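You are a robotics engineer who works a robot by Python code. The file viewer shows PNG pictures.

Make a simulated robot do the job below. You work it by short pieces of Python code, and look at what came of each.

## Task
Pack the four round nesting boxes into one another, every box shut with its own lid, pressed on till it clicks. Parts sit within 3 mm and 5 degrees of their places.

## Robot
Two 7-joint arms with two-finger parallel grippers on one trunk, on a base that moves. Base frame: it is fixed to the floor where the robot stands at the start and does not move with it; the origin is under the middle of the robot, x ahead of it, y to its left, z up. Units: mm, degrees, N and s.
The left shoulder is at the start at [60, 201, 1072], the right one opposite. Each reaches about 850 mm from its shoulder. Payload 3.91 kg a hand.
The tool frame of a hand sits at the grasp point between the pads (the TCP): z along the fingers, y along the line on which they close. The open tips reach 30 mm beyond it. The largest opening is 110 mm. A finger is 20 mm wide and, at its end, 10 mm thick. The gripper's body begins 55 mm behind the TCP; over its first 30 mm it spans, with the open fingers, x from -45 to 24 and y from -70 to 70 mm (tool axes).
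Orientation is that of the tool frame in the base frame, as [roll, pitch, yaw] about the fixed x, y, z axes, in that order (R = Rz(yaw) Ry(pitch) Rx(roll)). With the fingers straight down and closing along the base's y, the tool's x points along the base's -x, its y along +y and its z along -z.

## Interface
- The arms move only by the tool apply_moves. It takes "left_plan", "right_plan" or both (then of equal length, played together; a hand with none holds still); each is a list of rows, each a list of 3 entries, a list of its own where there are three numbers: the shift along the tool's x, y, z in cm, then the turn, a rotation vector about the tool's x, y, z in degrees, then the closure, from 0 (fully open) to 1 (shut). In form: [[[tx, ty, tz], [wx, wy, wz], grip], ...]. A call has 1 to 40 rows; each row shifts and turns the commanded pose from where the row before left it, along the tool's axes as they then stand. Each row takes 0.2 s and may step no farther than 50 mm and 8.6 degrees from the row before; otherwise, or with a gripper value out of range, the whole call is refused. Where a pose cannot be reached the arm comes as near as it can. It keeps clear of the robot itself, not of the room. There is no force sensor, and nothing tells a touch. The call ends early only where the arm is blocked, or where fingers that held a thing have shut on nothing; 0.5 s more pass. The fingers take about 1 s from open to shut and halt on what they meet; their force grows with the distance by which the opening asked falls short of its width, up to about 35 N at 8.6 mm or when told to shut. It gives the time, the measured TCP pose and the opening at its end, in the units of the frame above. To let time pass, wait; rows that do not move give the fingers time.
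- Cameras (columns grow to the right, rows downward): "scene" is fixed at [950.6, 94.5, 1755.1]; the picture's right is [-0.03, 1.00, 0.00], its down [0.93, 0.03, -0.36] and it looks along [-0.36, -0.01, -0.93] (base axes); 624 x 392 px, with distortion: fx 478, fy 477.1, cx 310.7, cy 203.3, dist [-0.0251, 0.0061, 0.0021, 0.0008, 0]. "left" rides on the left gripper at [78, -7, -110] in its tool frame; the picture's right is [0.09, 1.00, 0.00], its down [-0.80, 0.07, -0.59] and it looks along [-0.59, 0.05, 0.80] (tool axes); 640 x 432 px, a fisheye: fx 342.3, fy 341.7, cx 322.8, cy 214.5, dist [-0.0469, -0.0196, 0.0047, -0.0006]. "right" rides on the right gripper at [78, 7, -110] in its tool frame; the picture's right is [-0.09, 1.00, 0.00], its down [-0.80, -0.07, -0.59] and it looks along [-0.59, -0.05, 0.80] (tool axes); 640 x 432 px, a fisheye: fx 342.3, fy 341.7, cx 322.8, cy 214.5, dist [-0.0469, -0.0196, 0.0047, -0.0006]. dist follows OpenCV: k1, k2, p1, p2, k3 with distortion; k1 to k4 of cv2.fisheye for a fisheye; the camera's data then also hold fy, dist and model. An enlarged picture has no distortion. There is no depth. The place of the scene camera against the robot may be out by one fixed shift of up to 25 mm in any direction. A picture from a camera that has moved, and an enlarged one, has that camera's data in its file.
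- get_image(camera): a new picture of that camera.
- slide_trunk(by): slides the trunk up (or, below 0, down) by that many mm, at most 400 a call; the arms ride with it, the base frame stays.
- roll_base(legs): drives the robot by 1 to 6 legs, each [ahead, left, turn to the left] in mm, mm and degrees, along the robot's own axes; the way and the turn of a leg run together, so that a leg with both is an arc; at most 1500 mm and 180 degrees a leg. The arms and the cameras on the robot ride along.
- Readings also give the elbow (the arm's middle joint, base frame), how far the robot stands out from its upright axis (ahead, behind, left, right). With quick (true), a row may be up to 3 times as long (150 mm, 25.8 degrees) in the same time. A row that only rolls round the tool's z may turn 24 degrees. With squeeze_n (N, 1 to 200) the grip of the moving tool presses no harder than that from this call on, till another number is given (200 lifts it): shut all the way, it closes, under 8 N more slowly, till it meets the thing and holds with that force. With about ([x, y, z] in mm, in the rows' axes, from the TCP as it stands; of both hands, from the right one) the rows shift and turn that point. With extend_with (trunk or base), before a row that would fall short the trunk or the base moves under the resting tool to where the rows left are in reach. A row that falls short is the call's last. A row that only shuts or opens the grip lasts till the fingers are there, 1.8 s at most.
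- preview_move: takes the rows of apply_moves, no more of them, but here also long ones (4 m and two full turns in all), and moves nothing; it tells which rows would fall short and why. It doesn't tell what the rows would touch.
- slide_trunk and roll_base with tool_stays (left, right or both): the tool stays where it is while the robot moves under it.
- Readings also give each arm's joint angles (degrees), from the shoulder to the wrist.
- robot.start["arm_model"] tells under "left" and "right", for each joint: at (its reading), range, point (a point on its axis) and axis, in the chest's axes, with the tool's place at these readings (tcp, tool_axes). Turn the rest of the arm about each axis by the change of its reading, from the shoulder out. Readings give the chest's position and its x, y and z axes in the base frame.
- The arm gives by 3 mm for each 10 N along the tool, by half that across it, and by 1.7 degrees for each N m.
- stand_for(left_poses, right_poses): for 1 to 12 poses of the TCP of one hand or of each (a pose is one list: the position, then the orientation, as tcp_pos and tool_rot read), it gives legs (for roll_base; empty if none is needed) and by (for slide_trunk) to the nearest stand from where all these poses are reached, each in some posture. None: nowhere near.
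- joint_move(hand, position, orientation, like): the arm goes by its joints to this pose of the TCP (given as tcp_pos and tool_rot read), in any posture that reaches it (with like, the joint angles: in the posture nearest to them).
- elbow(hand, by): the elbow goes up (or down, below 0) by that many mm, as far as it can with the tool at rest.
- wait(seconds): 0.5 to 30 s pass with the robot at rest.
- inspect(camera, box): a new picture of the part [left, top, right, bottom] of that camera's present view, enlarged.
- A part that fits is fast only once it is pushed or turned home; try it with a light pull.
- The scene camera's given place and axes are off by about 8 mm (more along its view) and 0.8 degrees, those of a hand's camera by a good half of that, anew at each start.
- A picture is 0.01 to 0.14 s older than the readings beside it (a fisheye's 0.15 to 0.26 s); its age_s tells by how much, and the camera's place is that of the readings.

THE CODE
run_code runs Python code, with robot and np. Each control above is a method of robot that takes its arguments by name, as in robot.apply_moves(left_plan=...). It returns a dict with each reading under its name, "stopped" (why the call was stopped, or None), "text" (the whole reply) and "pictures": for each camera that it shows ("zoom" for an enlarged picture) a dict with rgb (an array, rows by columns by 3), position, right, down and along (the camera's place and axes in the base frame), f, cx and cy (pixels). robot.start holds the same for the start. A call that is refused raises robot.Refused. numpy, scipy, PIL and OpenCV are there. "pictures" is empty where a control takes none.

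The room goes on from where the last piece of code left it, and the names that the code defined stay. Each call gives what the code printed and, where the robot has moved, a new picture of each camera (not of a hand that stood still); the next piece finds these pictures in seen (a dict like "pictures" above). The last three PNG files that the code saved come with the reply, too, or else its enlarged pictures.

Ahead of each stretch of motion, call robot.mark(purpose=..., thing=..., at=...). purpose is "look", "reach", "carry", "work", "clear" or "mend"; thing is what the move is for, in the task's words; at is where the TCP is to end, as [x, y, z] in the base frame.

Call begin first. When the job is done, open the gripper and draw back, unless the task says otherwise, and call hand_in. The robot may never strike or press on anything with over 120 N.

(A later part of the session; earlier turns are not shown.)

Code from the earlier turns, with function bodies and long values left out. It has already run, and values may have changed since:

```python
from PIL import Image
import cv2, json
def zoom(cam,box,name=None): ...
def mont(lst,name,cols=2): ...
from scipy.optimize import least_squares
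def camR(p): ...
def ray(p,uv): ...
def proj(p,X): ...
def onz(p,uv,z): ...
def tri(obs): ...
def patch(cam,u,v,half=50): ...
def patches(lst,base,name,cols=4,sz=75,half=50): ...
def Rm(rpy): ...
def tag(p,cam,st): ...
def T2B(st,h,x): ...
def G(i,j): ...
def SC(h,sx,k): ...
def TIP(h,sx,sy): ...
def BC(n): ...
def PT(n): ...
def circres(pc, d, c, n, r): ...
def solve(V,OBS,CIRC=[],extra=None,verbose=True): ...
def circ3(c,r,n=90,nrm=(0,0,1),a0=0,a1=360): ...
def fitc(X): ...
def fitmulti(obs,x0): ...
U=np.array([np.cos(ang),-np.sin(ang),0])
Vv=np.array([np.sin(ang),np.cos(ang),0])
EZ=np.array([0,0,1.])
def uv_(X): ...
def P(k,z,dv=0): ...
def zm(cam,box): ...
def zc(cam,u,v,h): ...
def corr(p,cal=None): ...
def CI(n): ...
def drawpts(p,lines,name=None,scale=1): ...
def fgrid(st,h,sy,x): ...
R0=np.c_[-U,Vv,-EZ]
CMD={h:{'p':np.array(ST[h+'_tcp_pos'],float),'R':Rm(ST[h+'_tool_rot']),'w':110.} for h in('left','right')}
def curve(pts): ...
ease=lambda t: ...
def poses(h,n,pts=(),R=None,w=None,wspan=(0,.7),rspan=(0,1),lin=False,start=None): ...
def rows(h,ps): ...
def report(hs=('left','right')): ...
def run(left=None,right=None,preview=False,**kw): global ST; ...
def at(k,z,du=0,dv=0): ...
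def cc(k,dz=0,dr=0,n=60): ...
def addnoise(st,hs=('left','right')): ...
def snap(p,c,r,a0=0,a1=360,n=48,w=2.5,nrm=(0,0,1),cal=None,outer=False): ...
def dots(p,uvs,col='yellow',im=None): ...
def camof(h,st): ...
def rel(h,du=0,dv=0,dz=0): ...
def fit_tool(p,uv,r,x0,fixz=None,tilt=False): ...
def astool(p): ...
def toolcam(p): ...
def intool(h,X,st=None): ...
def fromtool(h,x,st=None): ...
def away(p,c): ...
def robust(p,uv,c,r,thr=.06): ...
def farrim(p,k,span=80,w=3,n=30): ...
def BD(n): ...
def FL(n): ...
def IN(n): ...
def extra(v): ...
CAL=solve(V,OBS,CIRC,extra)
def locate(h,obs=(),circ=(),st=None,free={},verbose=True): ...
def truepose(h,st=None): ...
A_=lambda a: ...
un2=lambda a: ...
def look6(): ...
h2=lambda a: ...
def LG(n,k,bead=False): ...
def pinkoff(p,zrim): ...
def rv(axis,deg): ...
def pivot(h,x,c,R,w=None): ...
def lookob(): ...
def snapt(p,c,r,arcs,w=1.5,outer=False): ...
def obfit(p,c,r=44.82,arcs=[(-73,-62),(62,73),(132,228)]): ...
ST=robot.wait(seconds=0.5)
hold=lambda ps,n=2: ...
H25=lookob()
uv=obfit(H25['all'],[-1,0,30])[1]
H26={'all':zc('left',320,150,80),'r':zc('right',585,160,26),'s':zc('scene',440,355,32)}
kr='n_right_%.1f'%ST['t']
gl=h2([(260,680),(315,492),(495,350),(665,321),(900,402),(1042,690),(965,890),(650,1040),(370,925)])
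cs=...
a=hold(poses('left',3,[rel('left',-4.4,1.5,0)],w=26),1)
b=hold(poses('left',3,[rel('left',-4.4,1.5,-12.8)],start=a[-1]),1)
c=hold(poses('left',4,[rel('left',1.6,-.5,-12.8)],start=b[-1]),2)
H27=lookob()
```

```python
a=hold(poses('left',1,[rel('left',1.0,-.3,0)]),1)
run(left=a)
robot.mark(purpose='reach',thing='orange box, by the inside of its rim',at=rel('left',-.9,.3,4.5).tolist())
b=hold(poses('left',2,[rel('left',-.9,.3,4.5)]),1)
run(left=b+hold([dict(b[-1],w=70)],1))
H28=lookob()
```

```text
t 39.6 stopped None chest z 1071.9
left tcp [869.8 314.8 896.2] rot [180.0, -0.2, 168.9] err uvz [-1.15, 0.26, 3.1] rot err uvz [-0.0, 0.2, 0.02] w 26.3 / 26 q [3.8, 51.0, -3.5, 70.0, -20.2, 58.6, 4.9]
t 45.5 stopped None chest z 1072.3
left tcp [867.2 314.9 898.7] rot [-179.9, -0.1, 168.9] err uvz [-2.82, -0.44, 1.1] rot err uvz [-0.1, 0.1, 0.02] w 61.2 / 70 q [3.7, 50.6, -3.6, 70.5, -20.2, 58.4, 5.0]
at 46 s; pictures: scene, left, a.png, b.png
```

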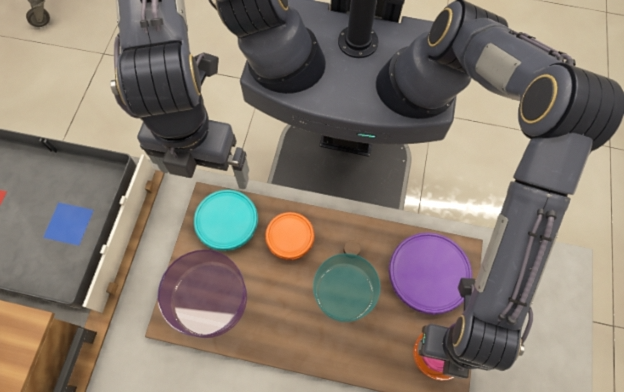

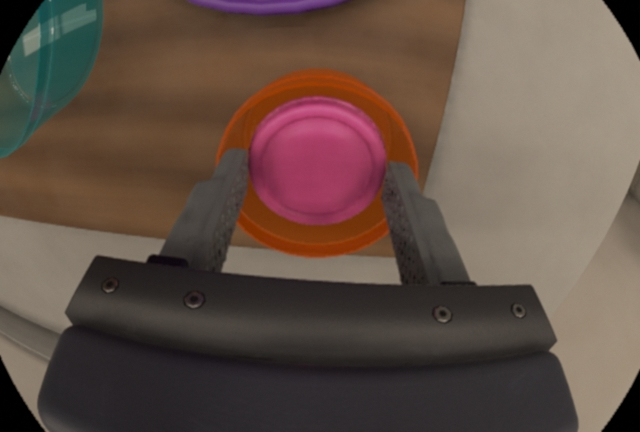

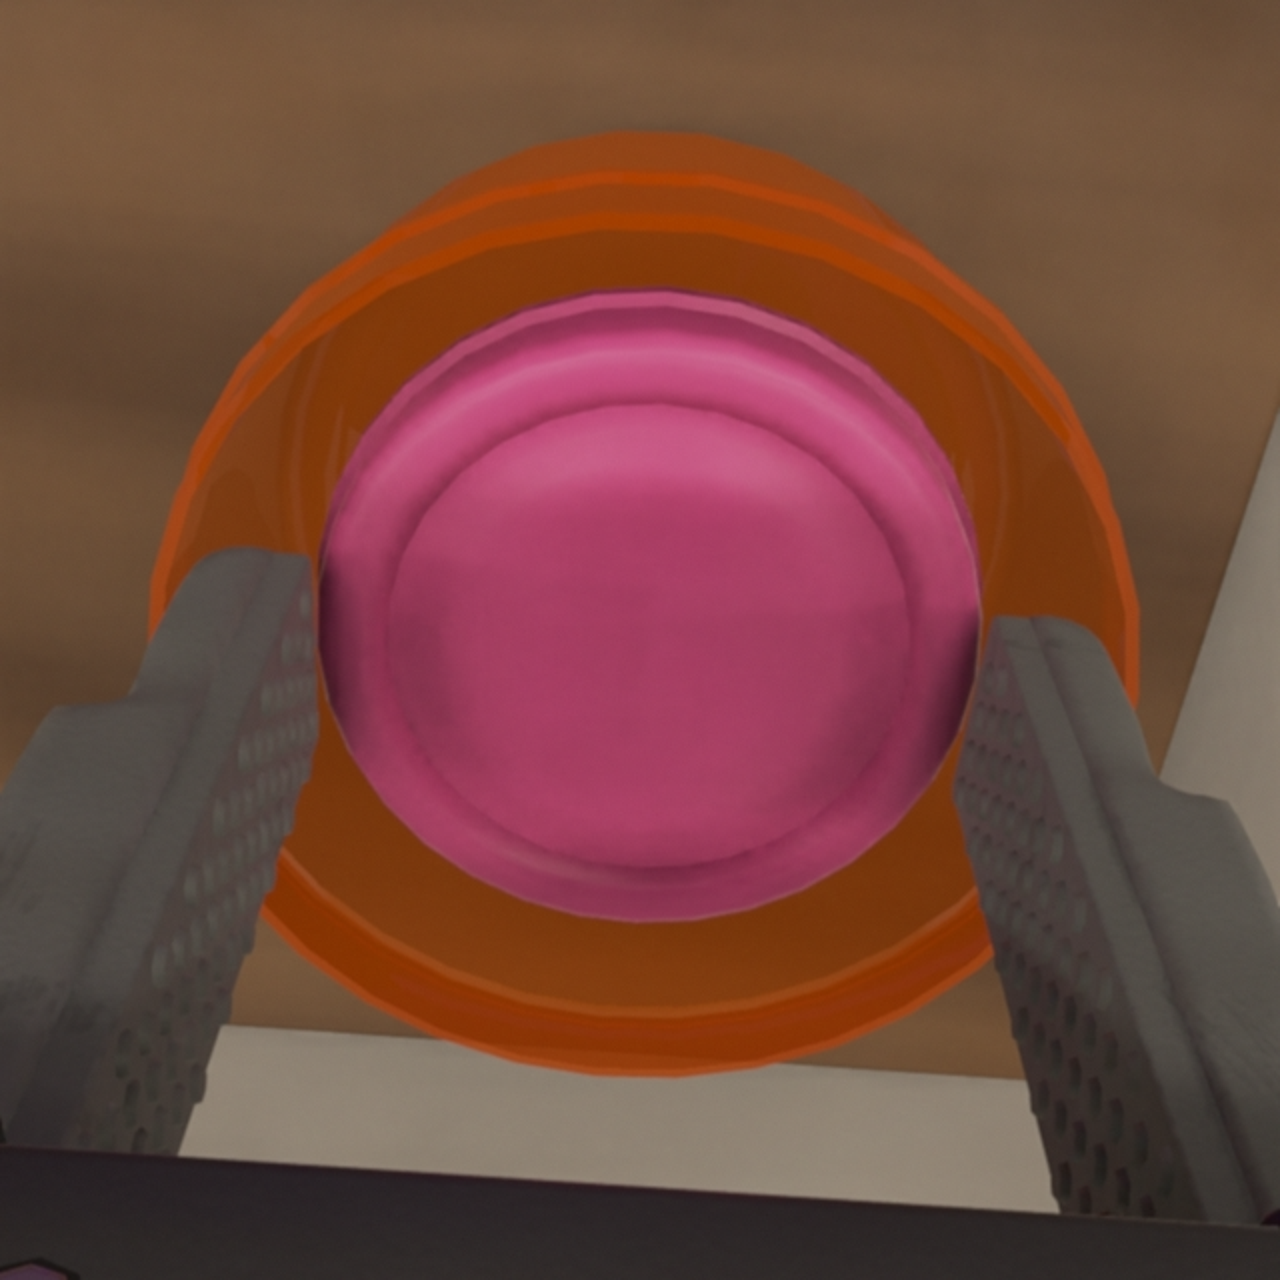

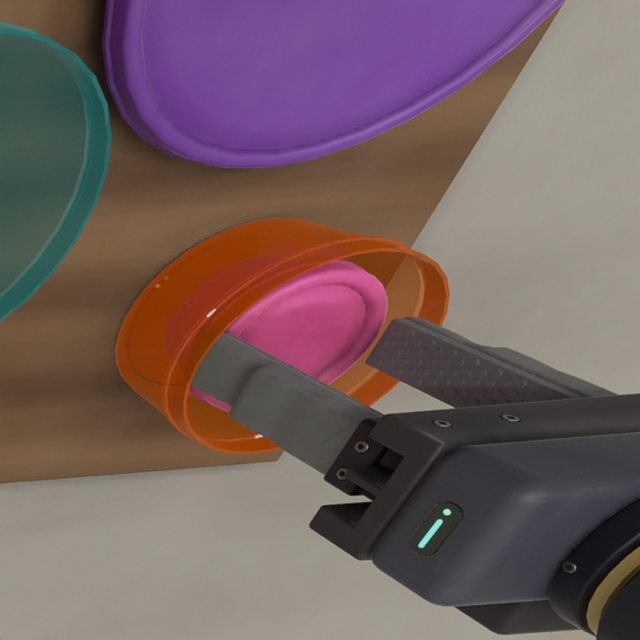

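```python
g=h2([(389,630),(652,404),(911,635),(650,868),(490,456),(810,457)])
print('lid',fit_tool(H28['all'],g,25.25,[0,0,30]))
fo=fit_tool(H28['all'],h2([(148,640),(1140,650),(650,1078),(650,213),(500,1058),(790,1062),(330,977),(950,982)]),44.85,[0,0,20]);print('rim',fo)
print('in',fit_tool(H28['all'],h2([(165,615),(1125,650),(650,229),(420,278),(895,293)]),43.5,[0,0,20]))
print('lid fixz',fit_tool(H28['all'],g,25.25,[0,0,30],fixz=fo[2]+11.1))
p0=CMD['left']['p'].copy();tgt=at('tb',p0[2]+4+4,du=1.6+fo[0],dv=-fo[1])
robot.mark(purpose='carry',thing='orange box into the teal box',at=(tgt-4*EZ).tolist())
ps=hold(poses('left',15,[p0+55*EZ,p0+92*EZ+.1*(tgt-p0),tgt+88*EZ-.04*(tgt-p0),tgt+50*EZ,tgt]),1)
print(uv_([q['p'] for q in ps]))
```

```text
lid [-0.08, 0.22, 33.29, 0.0, 0.0, 0.04]
rim [-0.68, -0.11, 22.26, 0.0, 0.0, 0.07]
in [-0.54, -0.04, 22.06, 0.0, 0.0, 0.02]
lid fixz [-0.12, 0.22, 33.36, 0.0, 0.0, 0.04]
[[793.  476.7 901.3]
 [792.9 476.5 912.4]
 [792.6 475.6 930.3]
 [791.3 472.7 954.1]
 [786.1 460.2 978.7]
 [774.  431.4 987.7]
 [760.5 399.2 991.1]
 [746.6 366.1 991.9]
 [733.  333.8 990.7]
 [720.6 304.2 984.8]
 [715.1 291.2 962.3]
 [714.5 289.7 938.4]
 [714.3 289.2 920.4]
 [714.2 289.2 909.3]
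 [714.2 289.2 905.6]
 [714.2 289.2 905.6]]
at 46 s; pictures: none, as the robot has not moved
```

```python
run(left=ps)
def looktb():
    H={'all':zc('left',317,160,150),'r':zc('right',510,115,65)}
    Image.fromarray(H['all']['rgb']).resize((1280,1280),Image.BICUBIC).save('a.png');Image.fromarray(H['r']['rgb']).save('b.png');return H
H29=looktb()
```

```text
t 51.4 stopped None chest z 1072.1
left tcp [756.5 146.9 904.7] rot [180.0, -0.2, 168.9] err uvz [-0.28, 0.89, -0.9] rot err uvz [-0.0, 0.2, 0.02] w 61.2 / 70 q [-17.1, 48.5, -2.3, 88.2, -22.7, 51.2, 31.4]
at 52 s; pictures: scene, left, a.png, b.png
```

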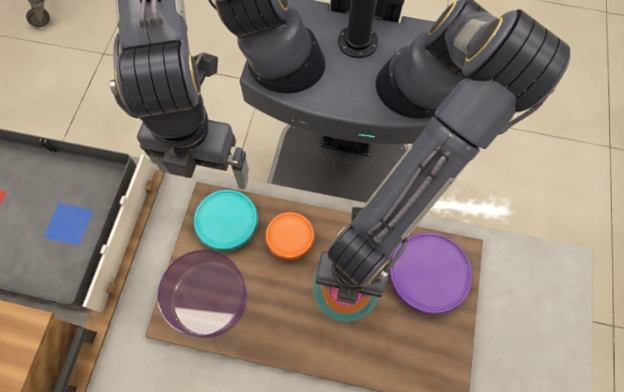

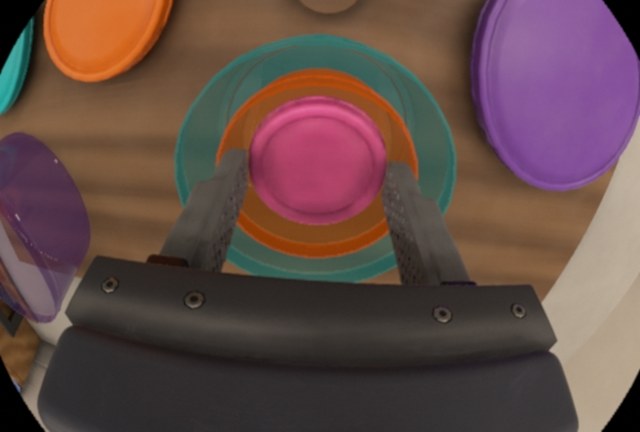

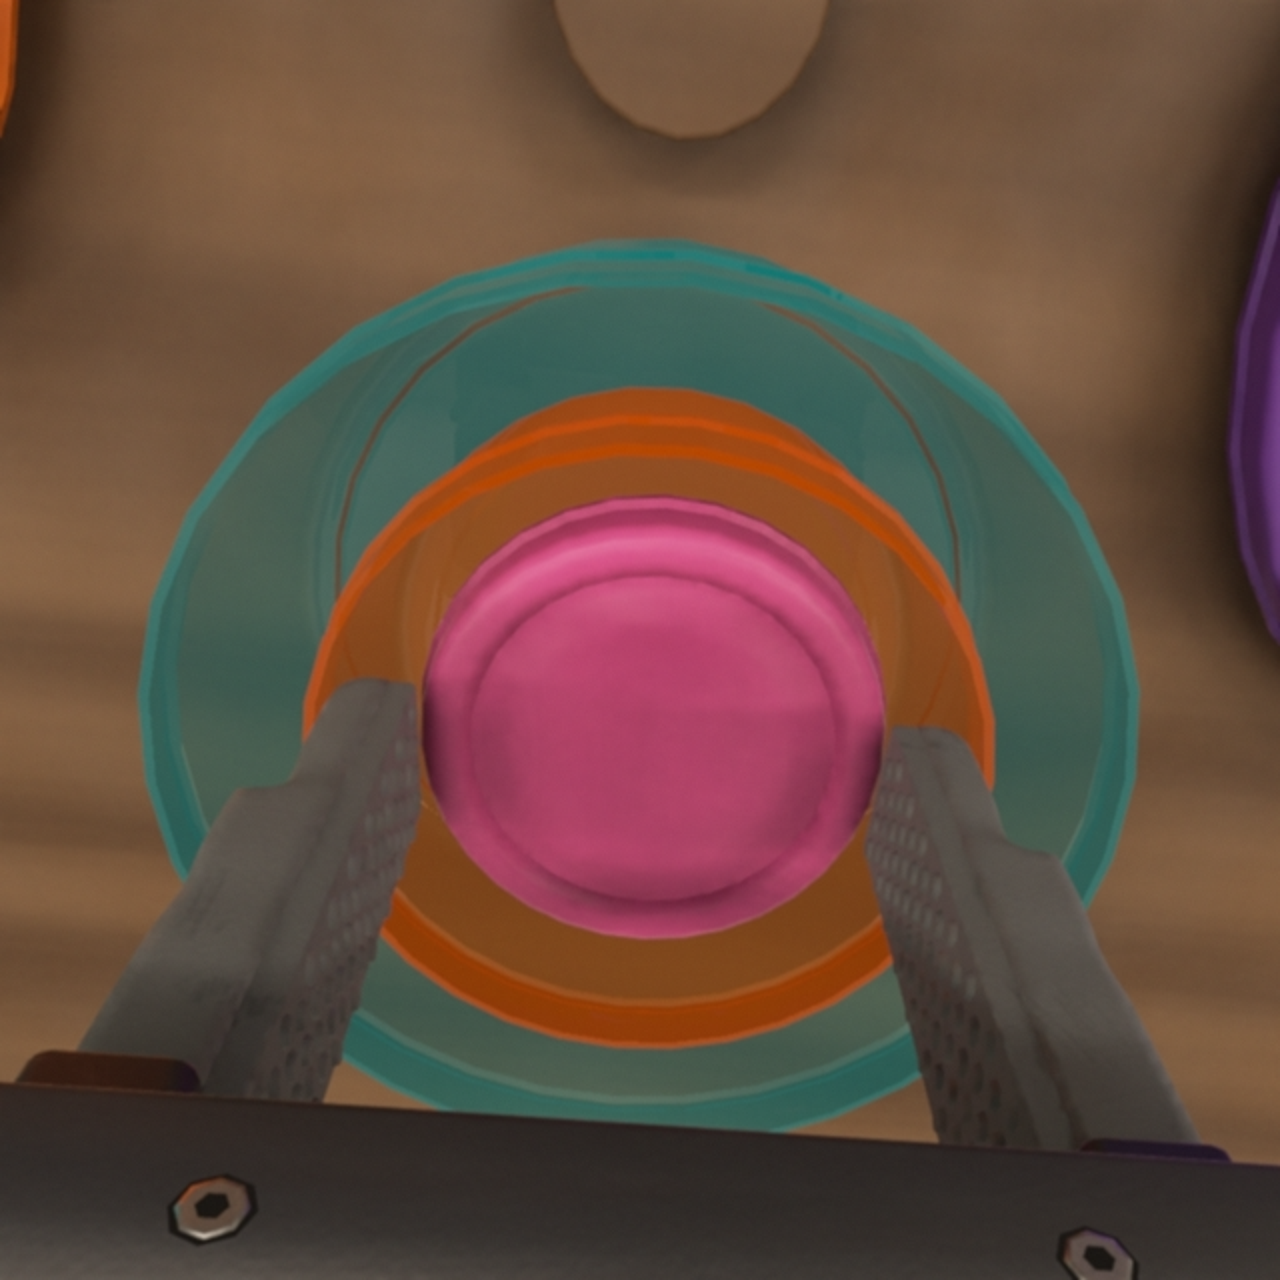

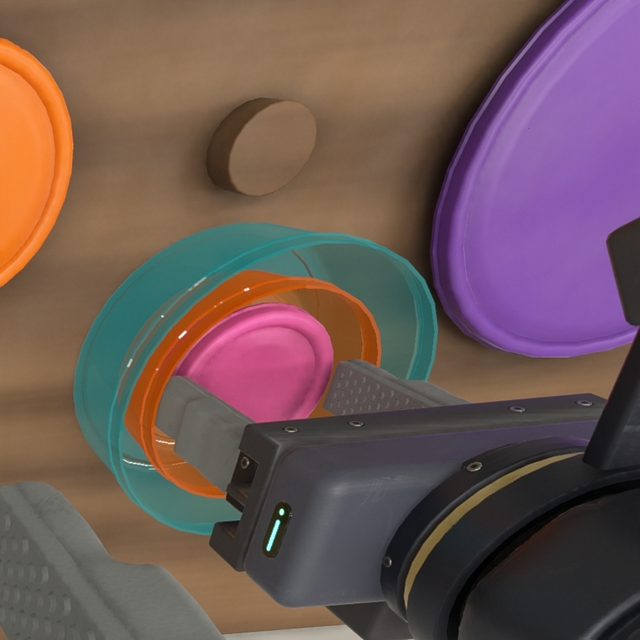

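```python
ft=fit_tool(H29['all'],h2([(138,700),(1139,710),(440,1110),(820,1122),(350,1065),(915,1078),(165,835),(1110,865)]),60.75,[0,0,13]);print('teal rim',ft)
print('teal in',fit_tool(H29['all'],h2([(151,700),(1127,710),(640,287),(250,445),(1030,455)]),59.35,[0,0,13]))
print('teal floor',fit_tool(H29['all'],h2([(338,560),(958,570),(470,330),(850,355),(575,289)]),51.5,[0,0,73]))
print('orange',fit_tool(H29['all'],h2([(302,735),(995,750),(650,1049),(650,443),(500,1016),(810,1017)]),44.85,[0,0,22]))
print('pink',fit_tool(H29['all'],h2([(470,735),(652,574),(836,735),(652,901)]),25.25,[0,0,33]))
H29['ol']=zc('left',108,50,48);Image.fromarray(H29['ol']['rgb']).save('a.png')
```

```text
teal rim [0.74, -1.14, 14.59, 0.0, 0.0, 0.05]
teal in [1.15, -1.17, 14.71, 0.0, 0.0, 0.1]
teal floor [1.56, -1.19, 74.37, 0.0, 0.0, 0.04]
orange [-0.48, -0.08, 21.95, 0.0, 0.0, 0.05]
pink [0.89, 0.16, 32.32, 0.0, 0.0, 0.02]
at 54 s; pictures: a.png
```

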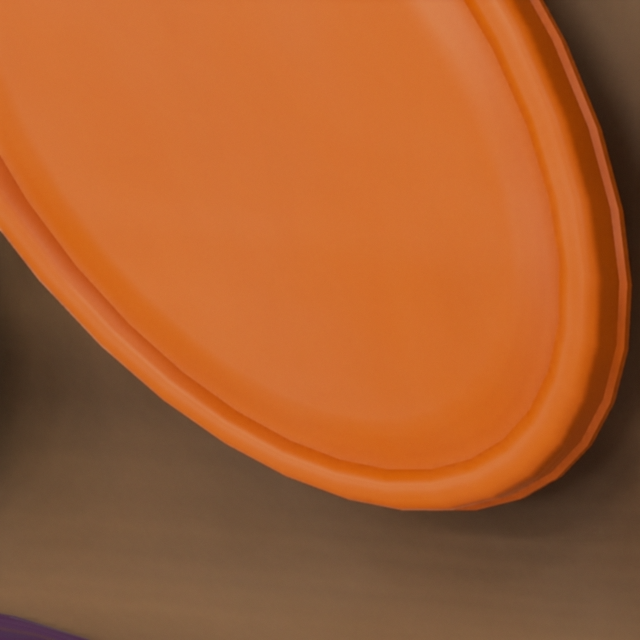

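```python
a=hold(poses('left',3,[rel('left',-1.4,-1.1,0),rel('left',-1.4,-1.1,-4.8)]),1)
run(left=a)
robot.mark(purpose='clear',thing='orange box, now in the teal box',at=at('tb',990,dv=160).tolist())
run(left=hold([dict(a[-1],w=50)],1))
H30=looktb();H30['o']=zc('left',317,175,118)
mont([H28['all']['rgb'],H30['o']['rgb']],'b')
```

```text
t 56.9 stopped None chest z 1072.1
left tcp [754.8 145.2 903.9] rot [-179.9, -0.1, 168.9] err uvz [-0.22, -0.0, 3.1] rot err uvz [-0.1, 0.1, 0.02] w 61.2 / 70 q [-17.4, 48.9, -2.4, 88.6, -22.8, 50.4, 31.8]
t 58.0 stopped None chest z 1072.1
left tcp [753.5 144.1 902.3] rot [-179.9, -0.1, 168.9] err uvz [-1.28, -1.33, 1.5] rot err uvz [-0.1, 0.1, 0.02] w 51.4 / 50 q [-17.4, 49.0, -2.4, 88.5, -22.8, 50.4, 31.9]
at 58 s; pictures: scene, left, a.png, b.png
```

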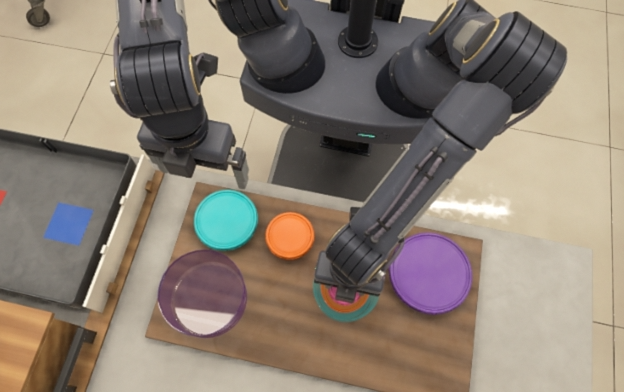

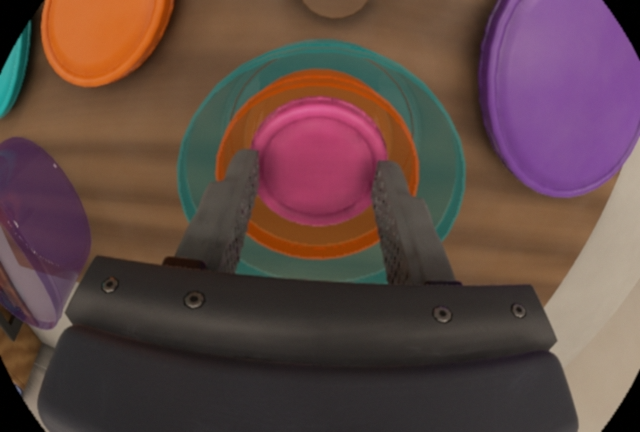

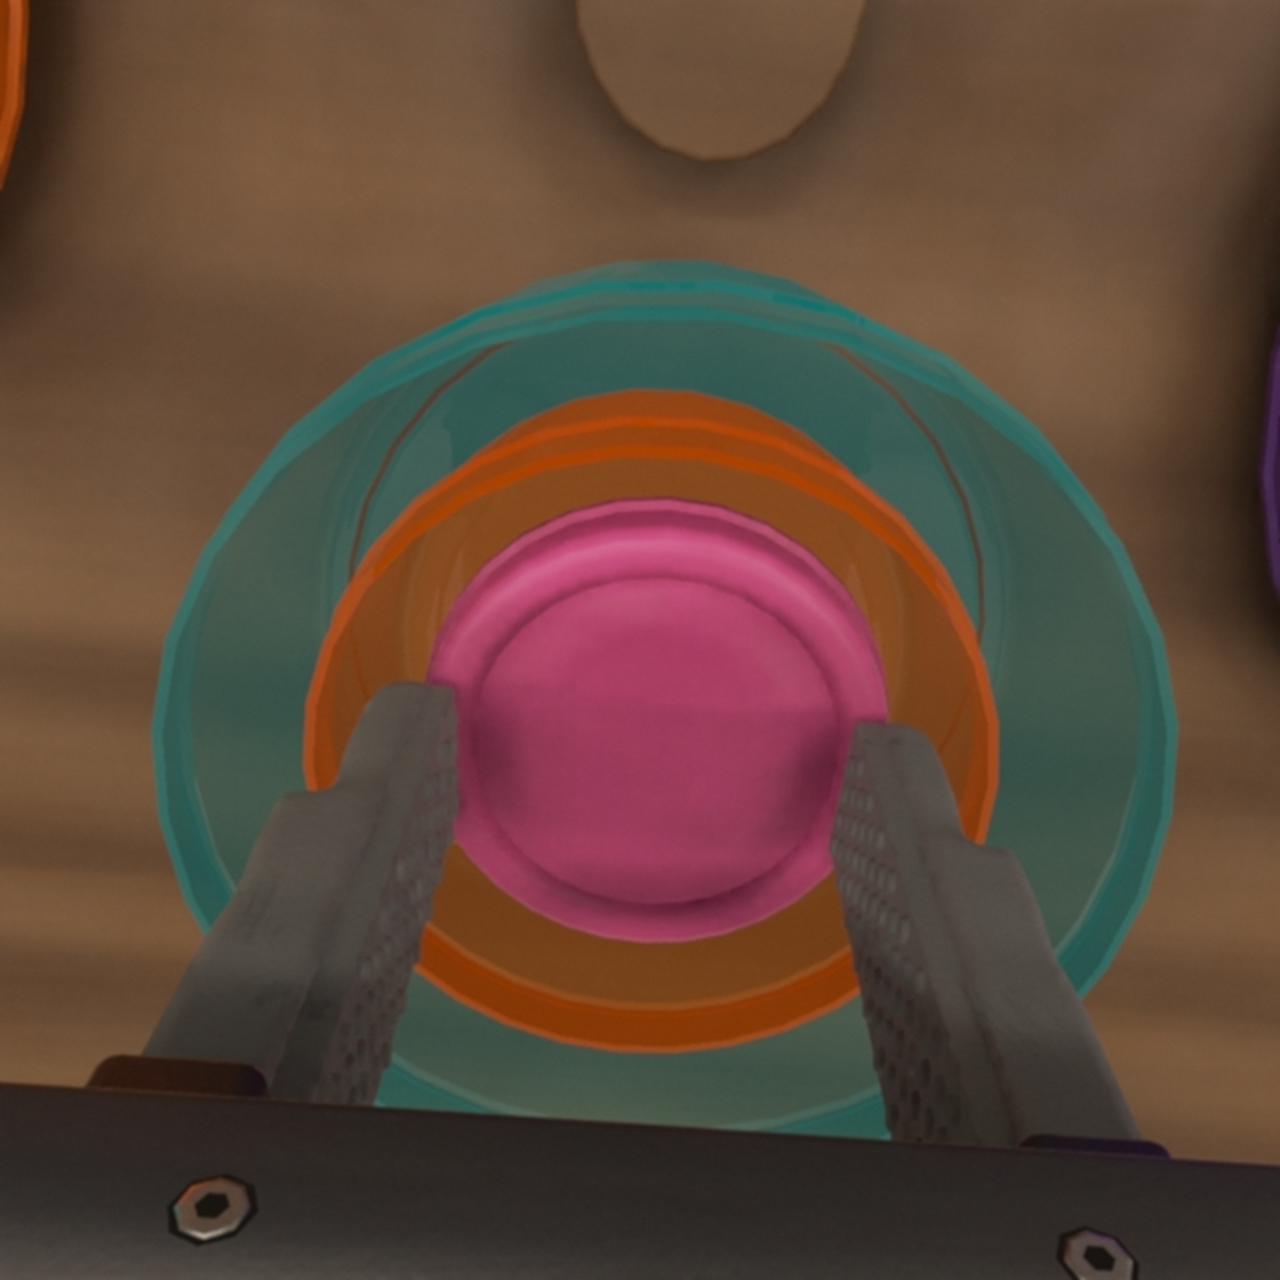

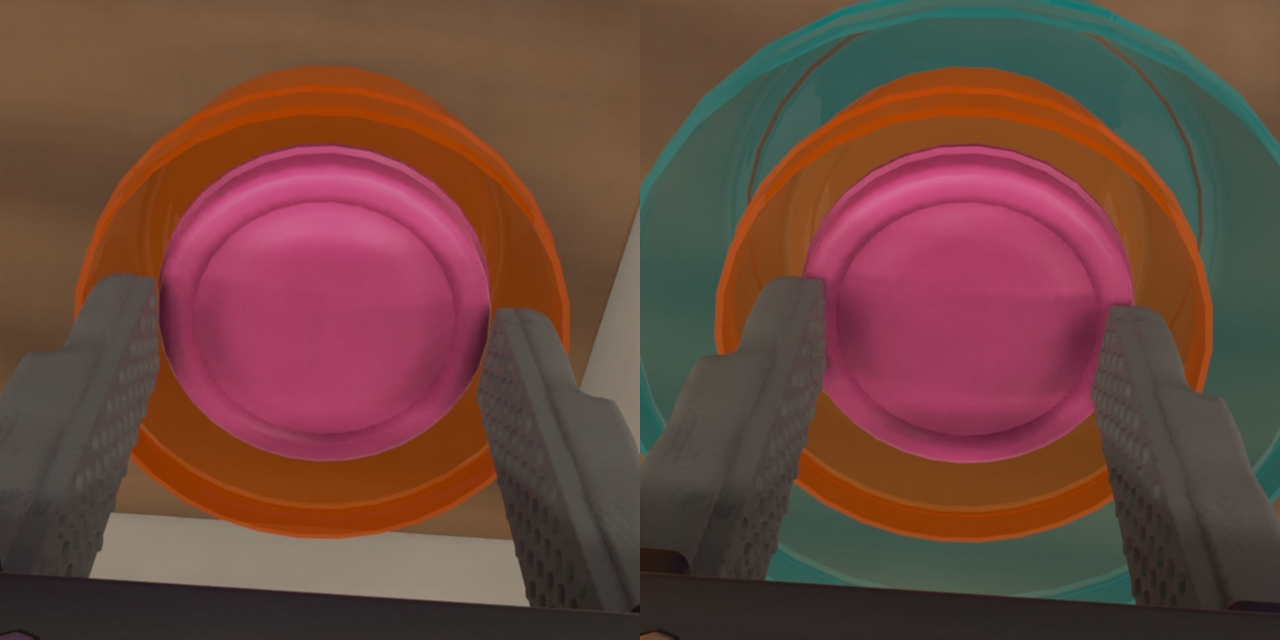

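```python
def occl(p,uv):
    # True where a pixel of the hand's own camera is covered by its fingers or body
    q=toolcam(p);w=p['st'][p['cam']+'_grip_width']/2;m=np.zeros(p['rgb'].shape[:2],np.uint8)
    import itertools
    for bx in [([-10.5,10.5],[s*(w-.5),s*(w+11)],[0,30.5]) for s in(1,-1)]+[([-13,13],[s*(w-.5),s*(w+16)],[-50,1]) for s in(1,-1)]+[([-24,24],[-62,62],[-70,-56])]:
        pts=proj(q,list(itertools.product(*bx)));cv2.fillConvexPoly(m,cv2.convexHull(np.clip(pts,-2e4,2e4).astype(np.int32)),1)
    m=cv2.dilate(m,np.ones((7,7),np.uint8));uv=np.round(uv).astype(int);return m[uv[:,1],uv[:,0]]>0
def boxfit(p,k,c,fixz=None,outer=((75,285),),inner=((-60,60),),ws=(1.0,.6)):
    R=CAL[k][3];q=toolcam(p);c=np.array(c,float)
    for w in ws:
        uo=snapt(p,c,R,outer,w);uo=uo[~occl(p,uo)]
        ui=snapt(p,c,R-1.33,inner,w*.7) if inner else np.zeros((0,2))
        do=ray(q,uo);di=ray(q,ui) if len(ui) else None
        def f(x):
            x=np.array([x[0],x[1],x[2] if fixz is None else fixz])
            return np.r_[circres(q,do,x,EZ,R),circres(q,di,x,EZ,R-1.33) if di is not None else []]
        s=least_squares(f,c,loss='cauchy',f_scale=.08);c=s.x
        if fixz is not None: c[2]=fixz
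    return np.round(np.r_[c,s.fun.std()],2).tolist(),np.r_[uo,ui]
def lidfit(p,k,c,fixz=None,arcs=((-180,176),),ws=(.9,.5)):
    R=CAL[k][3];q=toolcam(p);c=np.array(c,float)
    for w in ws:
        uo=snapt(p,c,R,arcs,w);uo=uo[~occl(p,uo)];do=ray(q,uo)
        s=least_squares(lambda x:circres(q,do,np.array([x[0],x[1],x[2] if fixz is None else fixz]),EZ,R),c,loss='cauchy',f_scale=.05);c=s.x
        if fixz is not None: c[2]=fixz
    return np.round(np.r_[c,s.fun.std()],2).tolist(),uo
ft=fit_tool(H30['all'],h2([(152,735),(1178,735),(170,625),(1163,640),(205,928),(1090,995),(660,307)]),60.7,[0,0,10]);print(ft)
ft,u1=boxfit(H30['all'],'tb',ft[:3]);fo,u2=boxfit(H30['all'],'ob',[-.7,.1,22]);fp,u3=lidfit(H30['all'],'pl',[0,.5,33])
print(ft,fo,fp)
Image.fromarray(dots(H30['all'],np.r_[u1,u2,u3])).resize((1280,1280),Image.BICUBIC).save('a.png')
```

```text
[-1.06, 2.14, 8.77, 0.0, 0.0, 0.1]
[-0.79, 2.01, 9.21, 0.05] [-0.33, 0.16, 21.08, 0.03] [0.13, 0.47, 32.87, 0.04]
at 58 s; pictures: a.png
```

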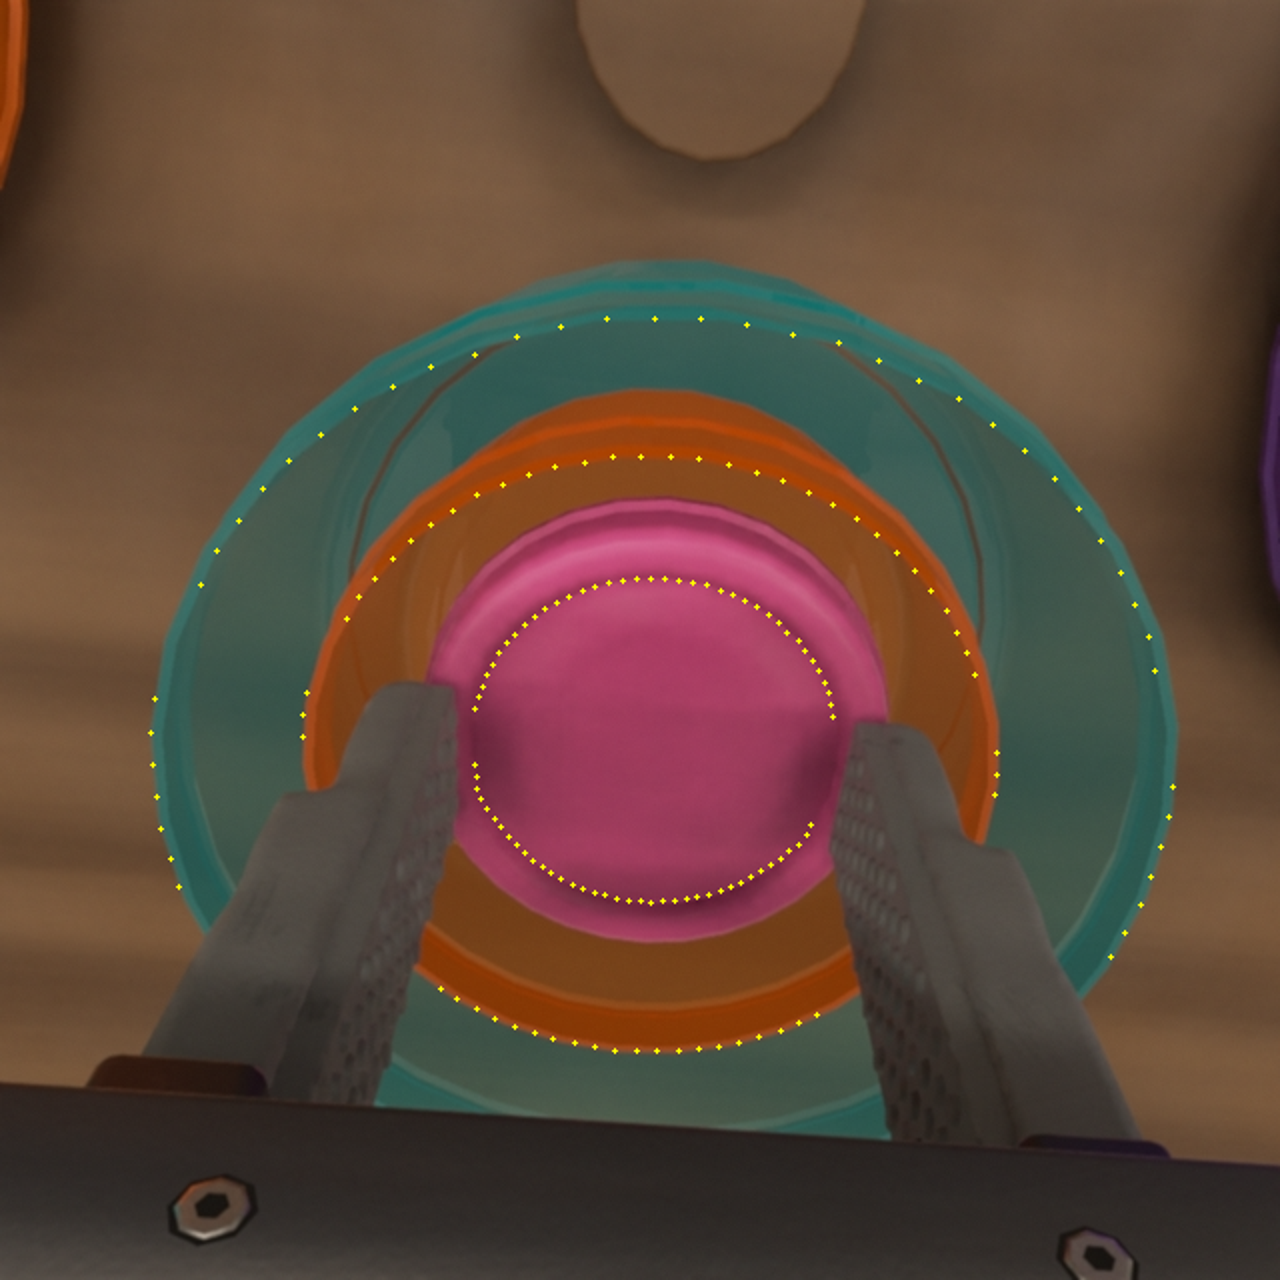

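```python
OB_TB=np.array([-.46,-1.85])  # orange minus teal, u v
robot.mark(purpose='reach',thing='lid of the orange box',at=at('ol',877).tolist())
p0=CMD['left']['p'].copy();tl=720*U+460*Vv+975*EZ
L=hold(poses('left',12,[p0+65*EZ,tl+8*EZ-110*Vv,tl]),2)
Rr=hold(poses('right',12,[at('ol',1010),at('ol',892)],R=R0,w=106),2)
run(left=L,right=Rr)
H31={'ol':zc('right',325,160,120)}
Image.fromarray(H31['ol']['rgb']).resize((1280,1280),Image.BICUBIC).save('a.png')
c=intool('right',CAL['ol'][:3]);print(c);f,u=lidfit(H31['ol'],'ol',c,ws=(2,1,.5));print(f)
Image.fromarray(dots(H31['ol'],u)).save('b.png')
```

```text
t 61.7 stopped None chest z 1072.1
left tcp [794.3 312.9 975.8] rot [-179.9, -0.1, 168.9] err uvz [-0.96, 0.22, 0.8] rot err uvz [-0.1, 0.1, 0.02] w 51.4 / 50 q [-1.5, 33.6, -3.8, 87.6, -20.7, 60.0, 9.2]
right tcp [645.   35.9 892.5] rot [-180.0, -0.1, 168.6] err uvz [-1.82, -0.56, 0.5] rot err uvz [0.0, 0.1, -0.28] w 105.9 / 106 q [-22.9, 44.2, -0.1, 105.3, -27.9, 42.1, 45.6]
[-1.5  0.2 44.5]
[-0.83, -0.67, 44.66, 0.02]
at 62 s; pictures: scene, right, left, a.png, b.png
```

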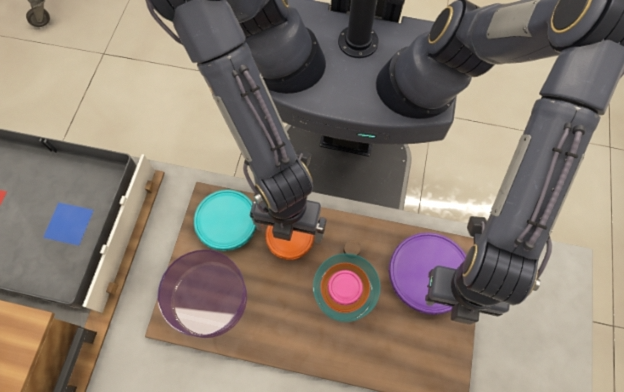

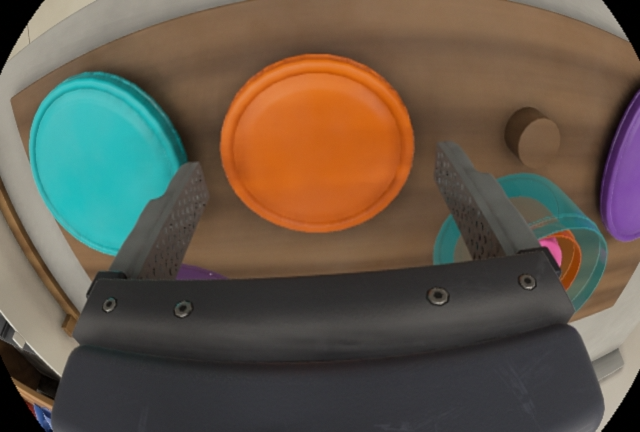

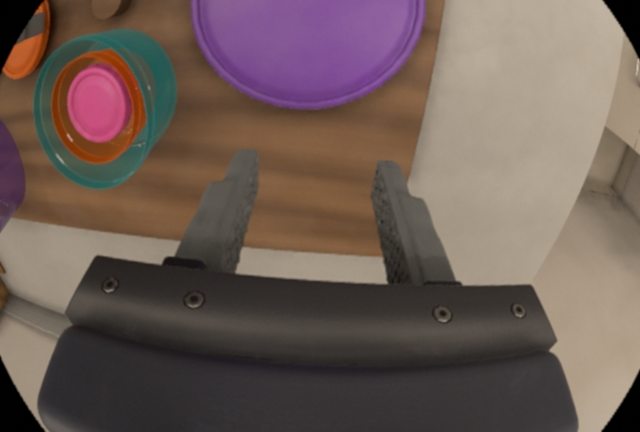

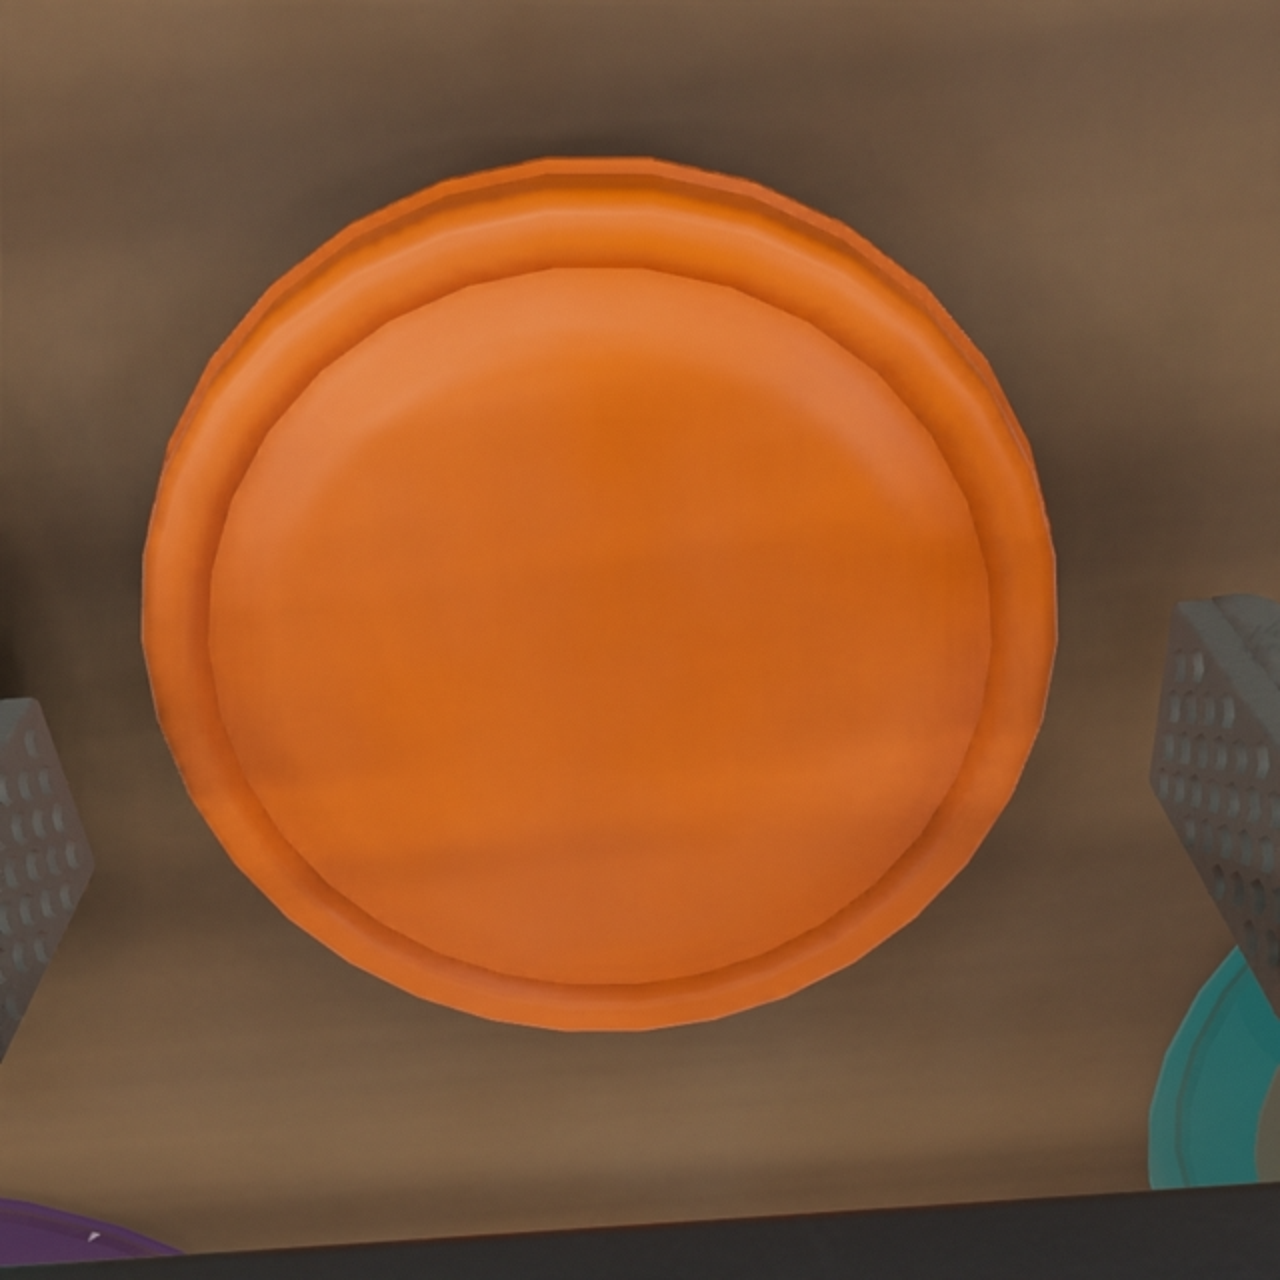

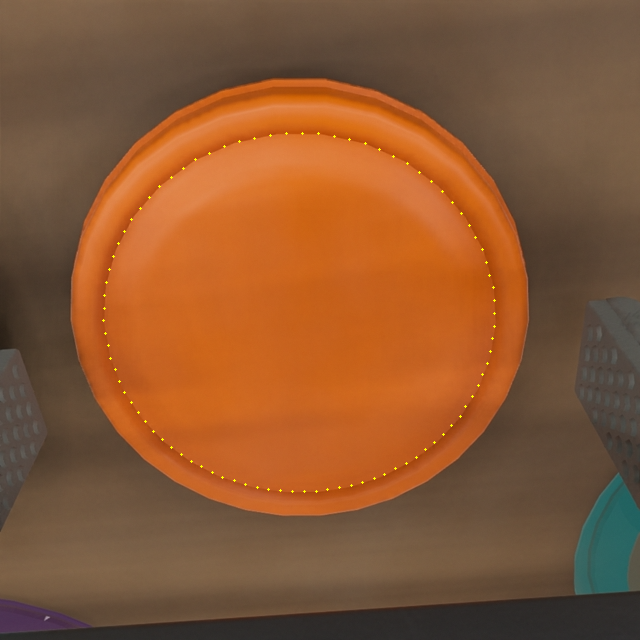

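```python
H31['s']=zc('scene',346,288,38);H31['l']=zc('left',105,108,82)
a=hold(poses('right',3,[rel('right',.8,-.6,-16)]),1)
run(right=hold(a+[dict(a[-1],w=0)],1),squeeze_n=20)
H32={'ol':zc('right',320,170,120)}
f,u=lidfit(H32['ol'],'ol',[0,0,28.7],ws=(2,1,.5));print(f)
Image.fromarray(dots(H32['ol'],u)).save('a.png')
Image.fromarray(H31['s']['rgb']).resize((1248,776),Image.BICUBIC).save('b.png')
Image.fromarray(H31['l']['rgb']).resize((1280,1280),Image.BICUBIC).save('c.png')
```

```text
t 64.4 stopped None chest z 1072.1
right tcp [647.   36.1 877.6] rot [-180.0, -0.3, 168.9] err uvz [-0.7, 0.62, 1.6] rot err uvz [-0.0, 0.3, 0.02] w 96.5 / 0 q [-22.6, 46.3, -0.8, 105.3, -28.7, 39.9, 45.7]
[-1.04, -0.02, 29.31, 0.03]
at 64 s; pictures: scene, right, a.png, b.png, c.png
```

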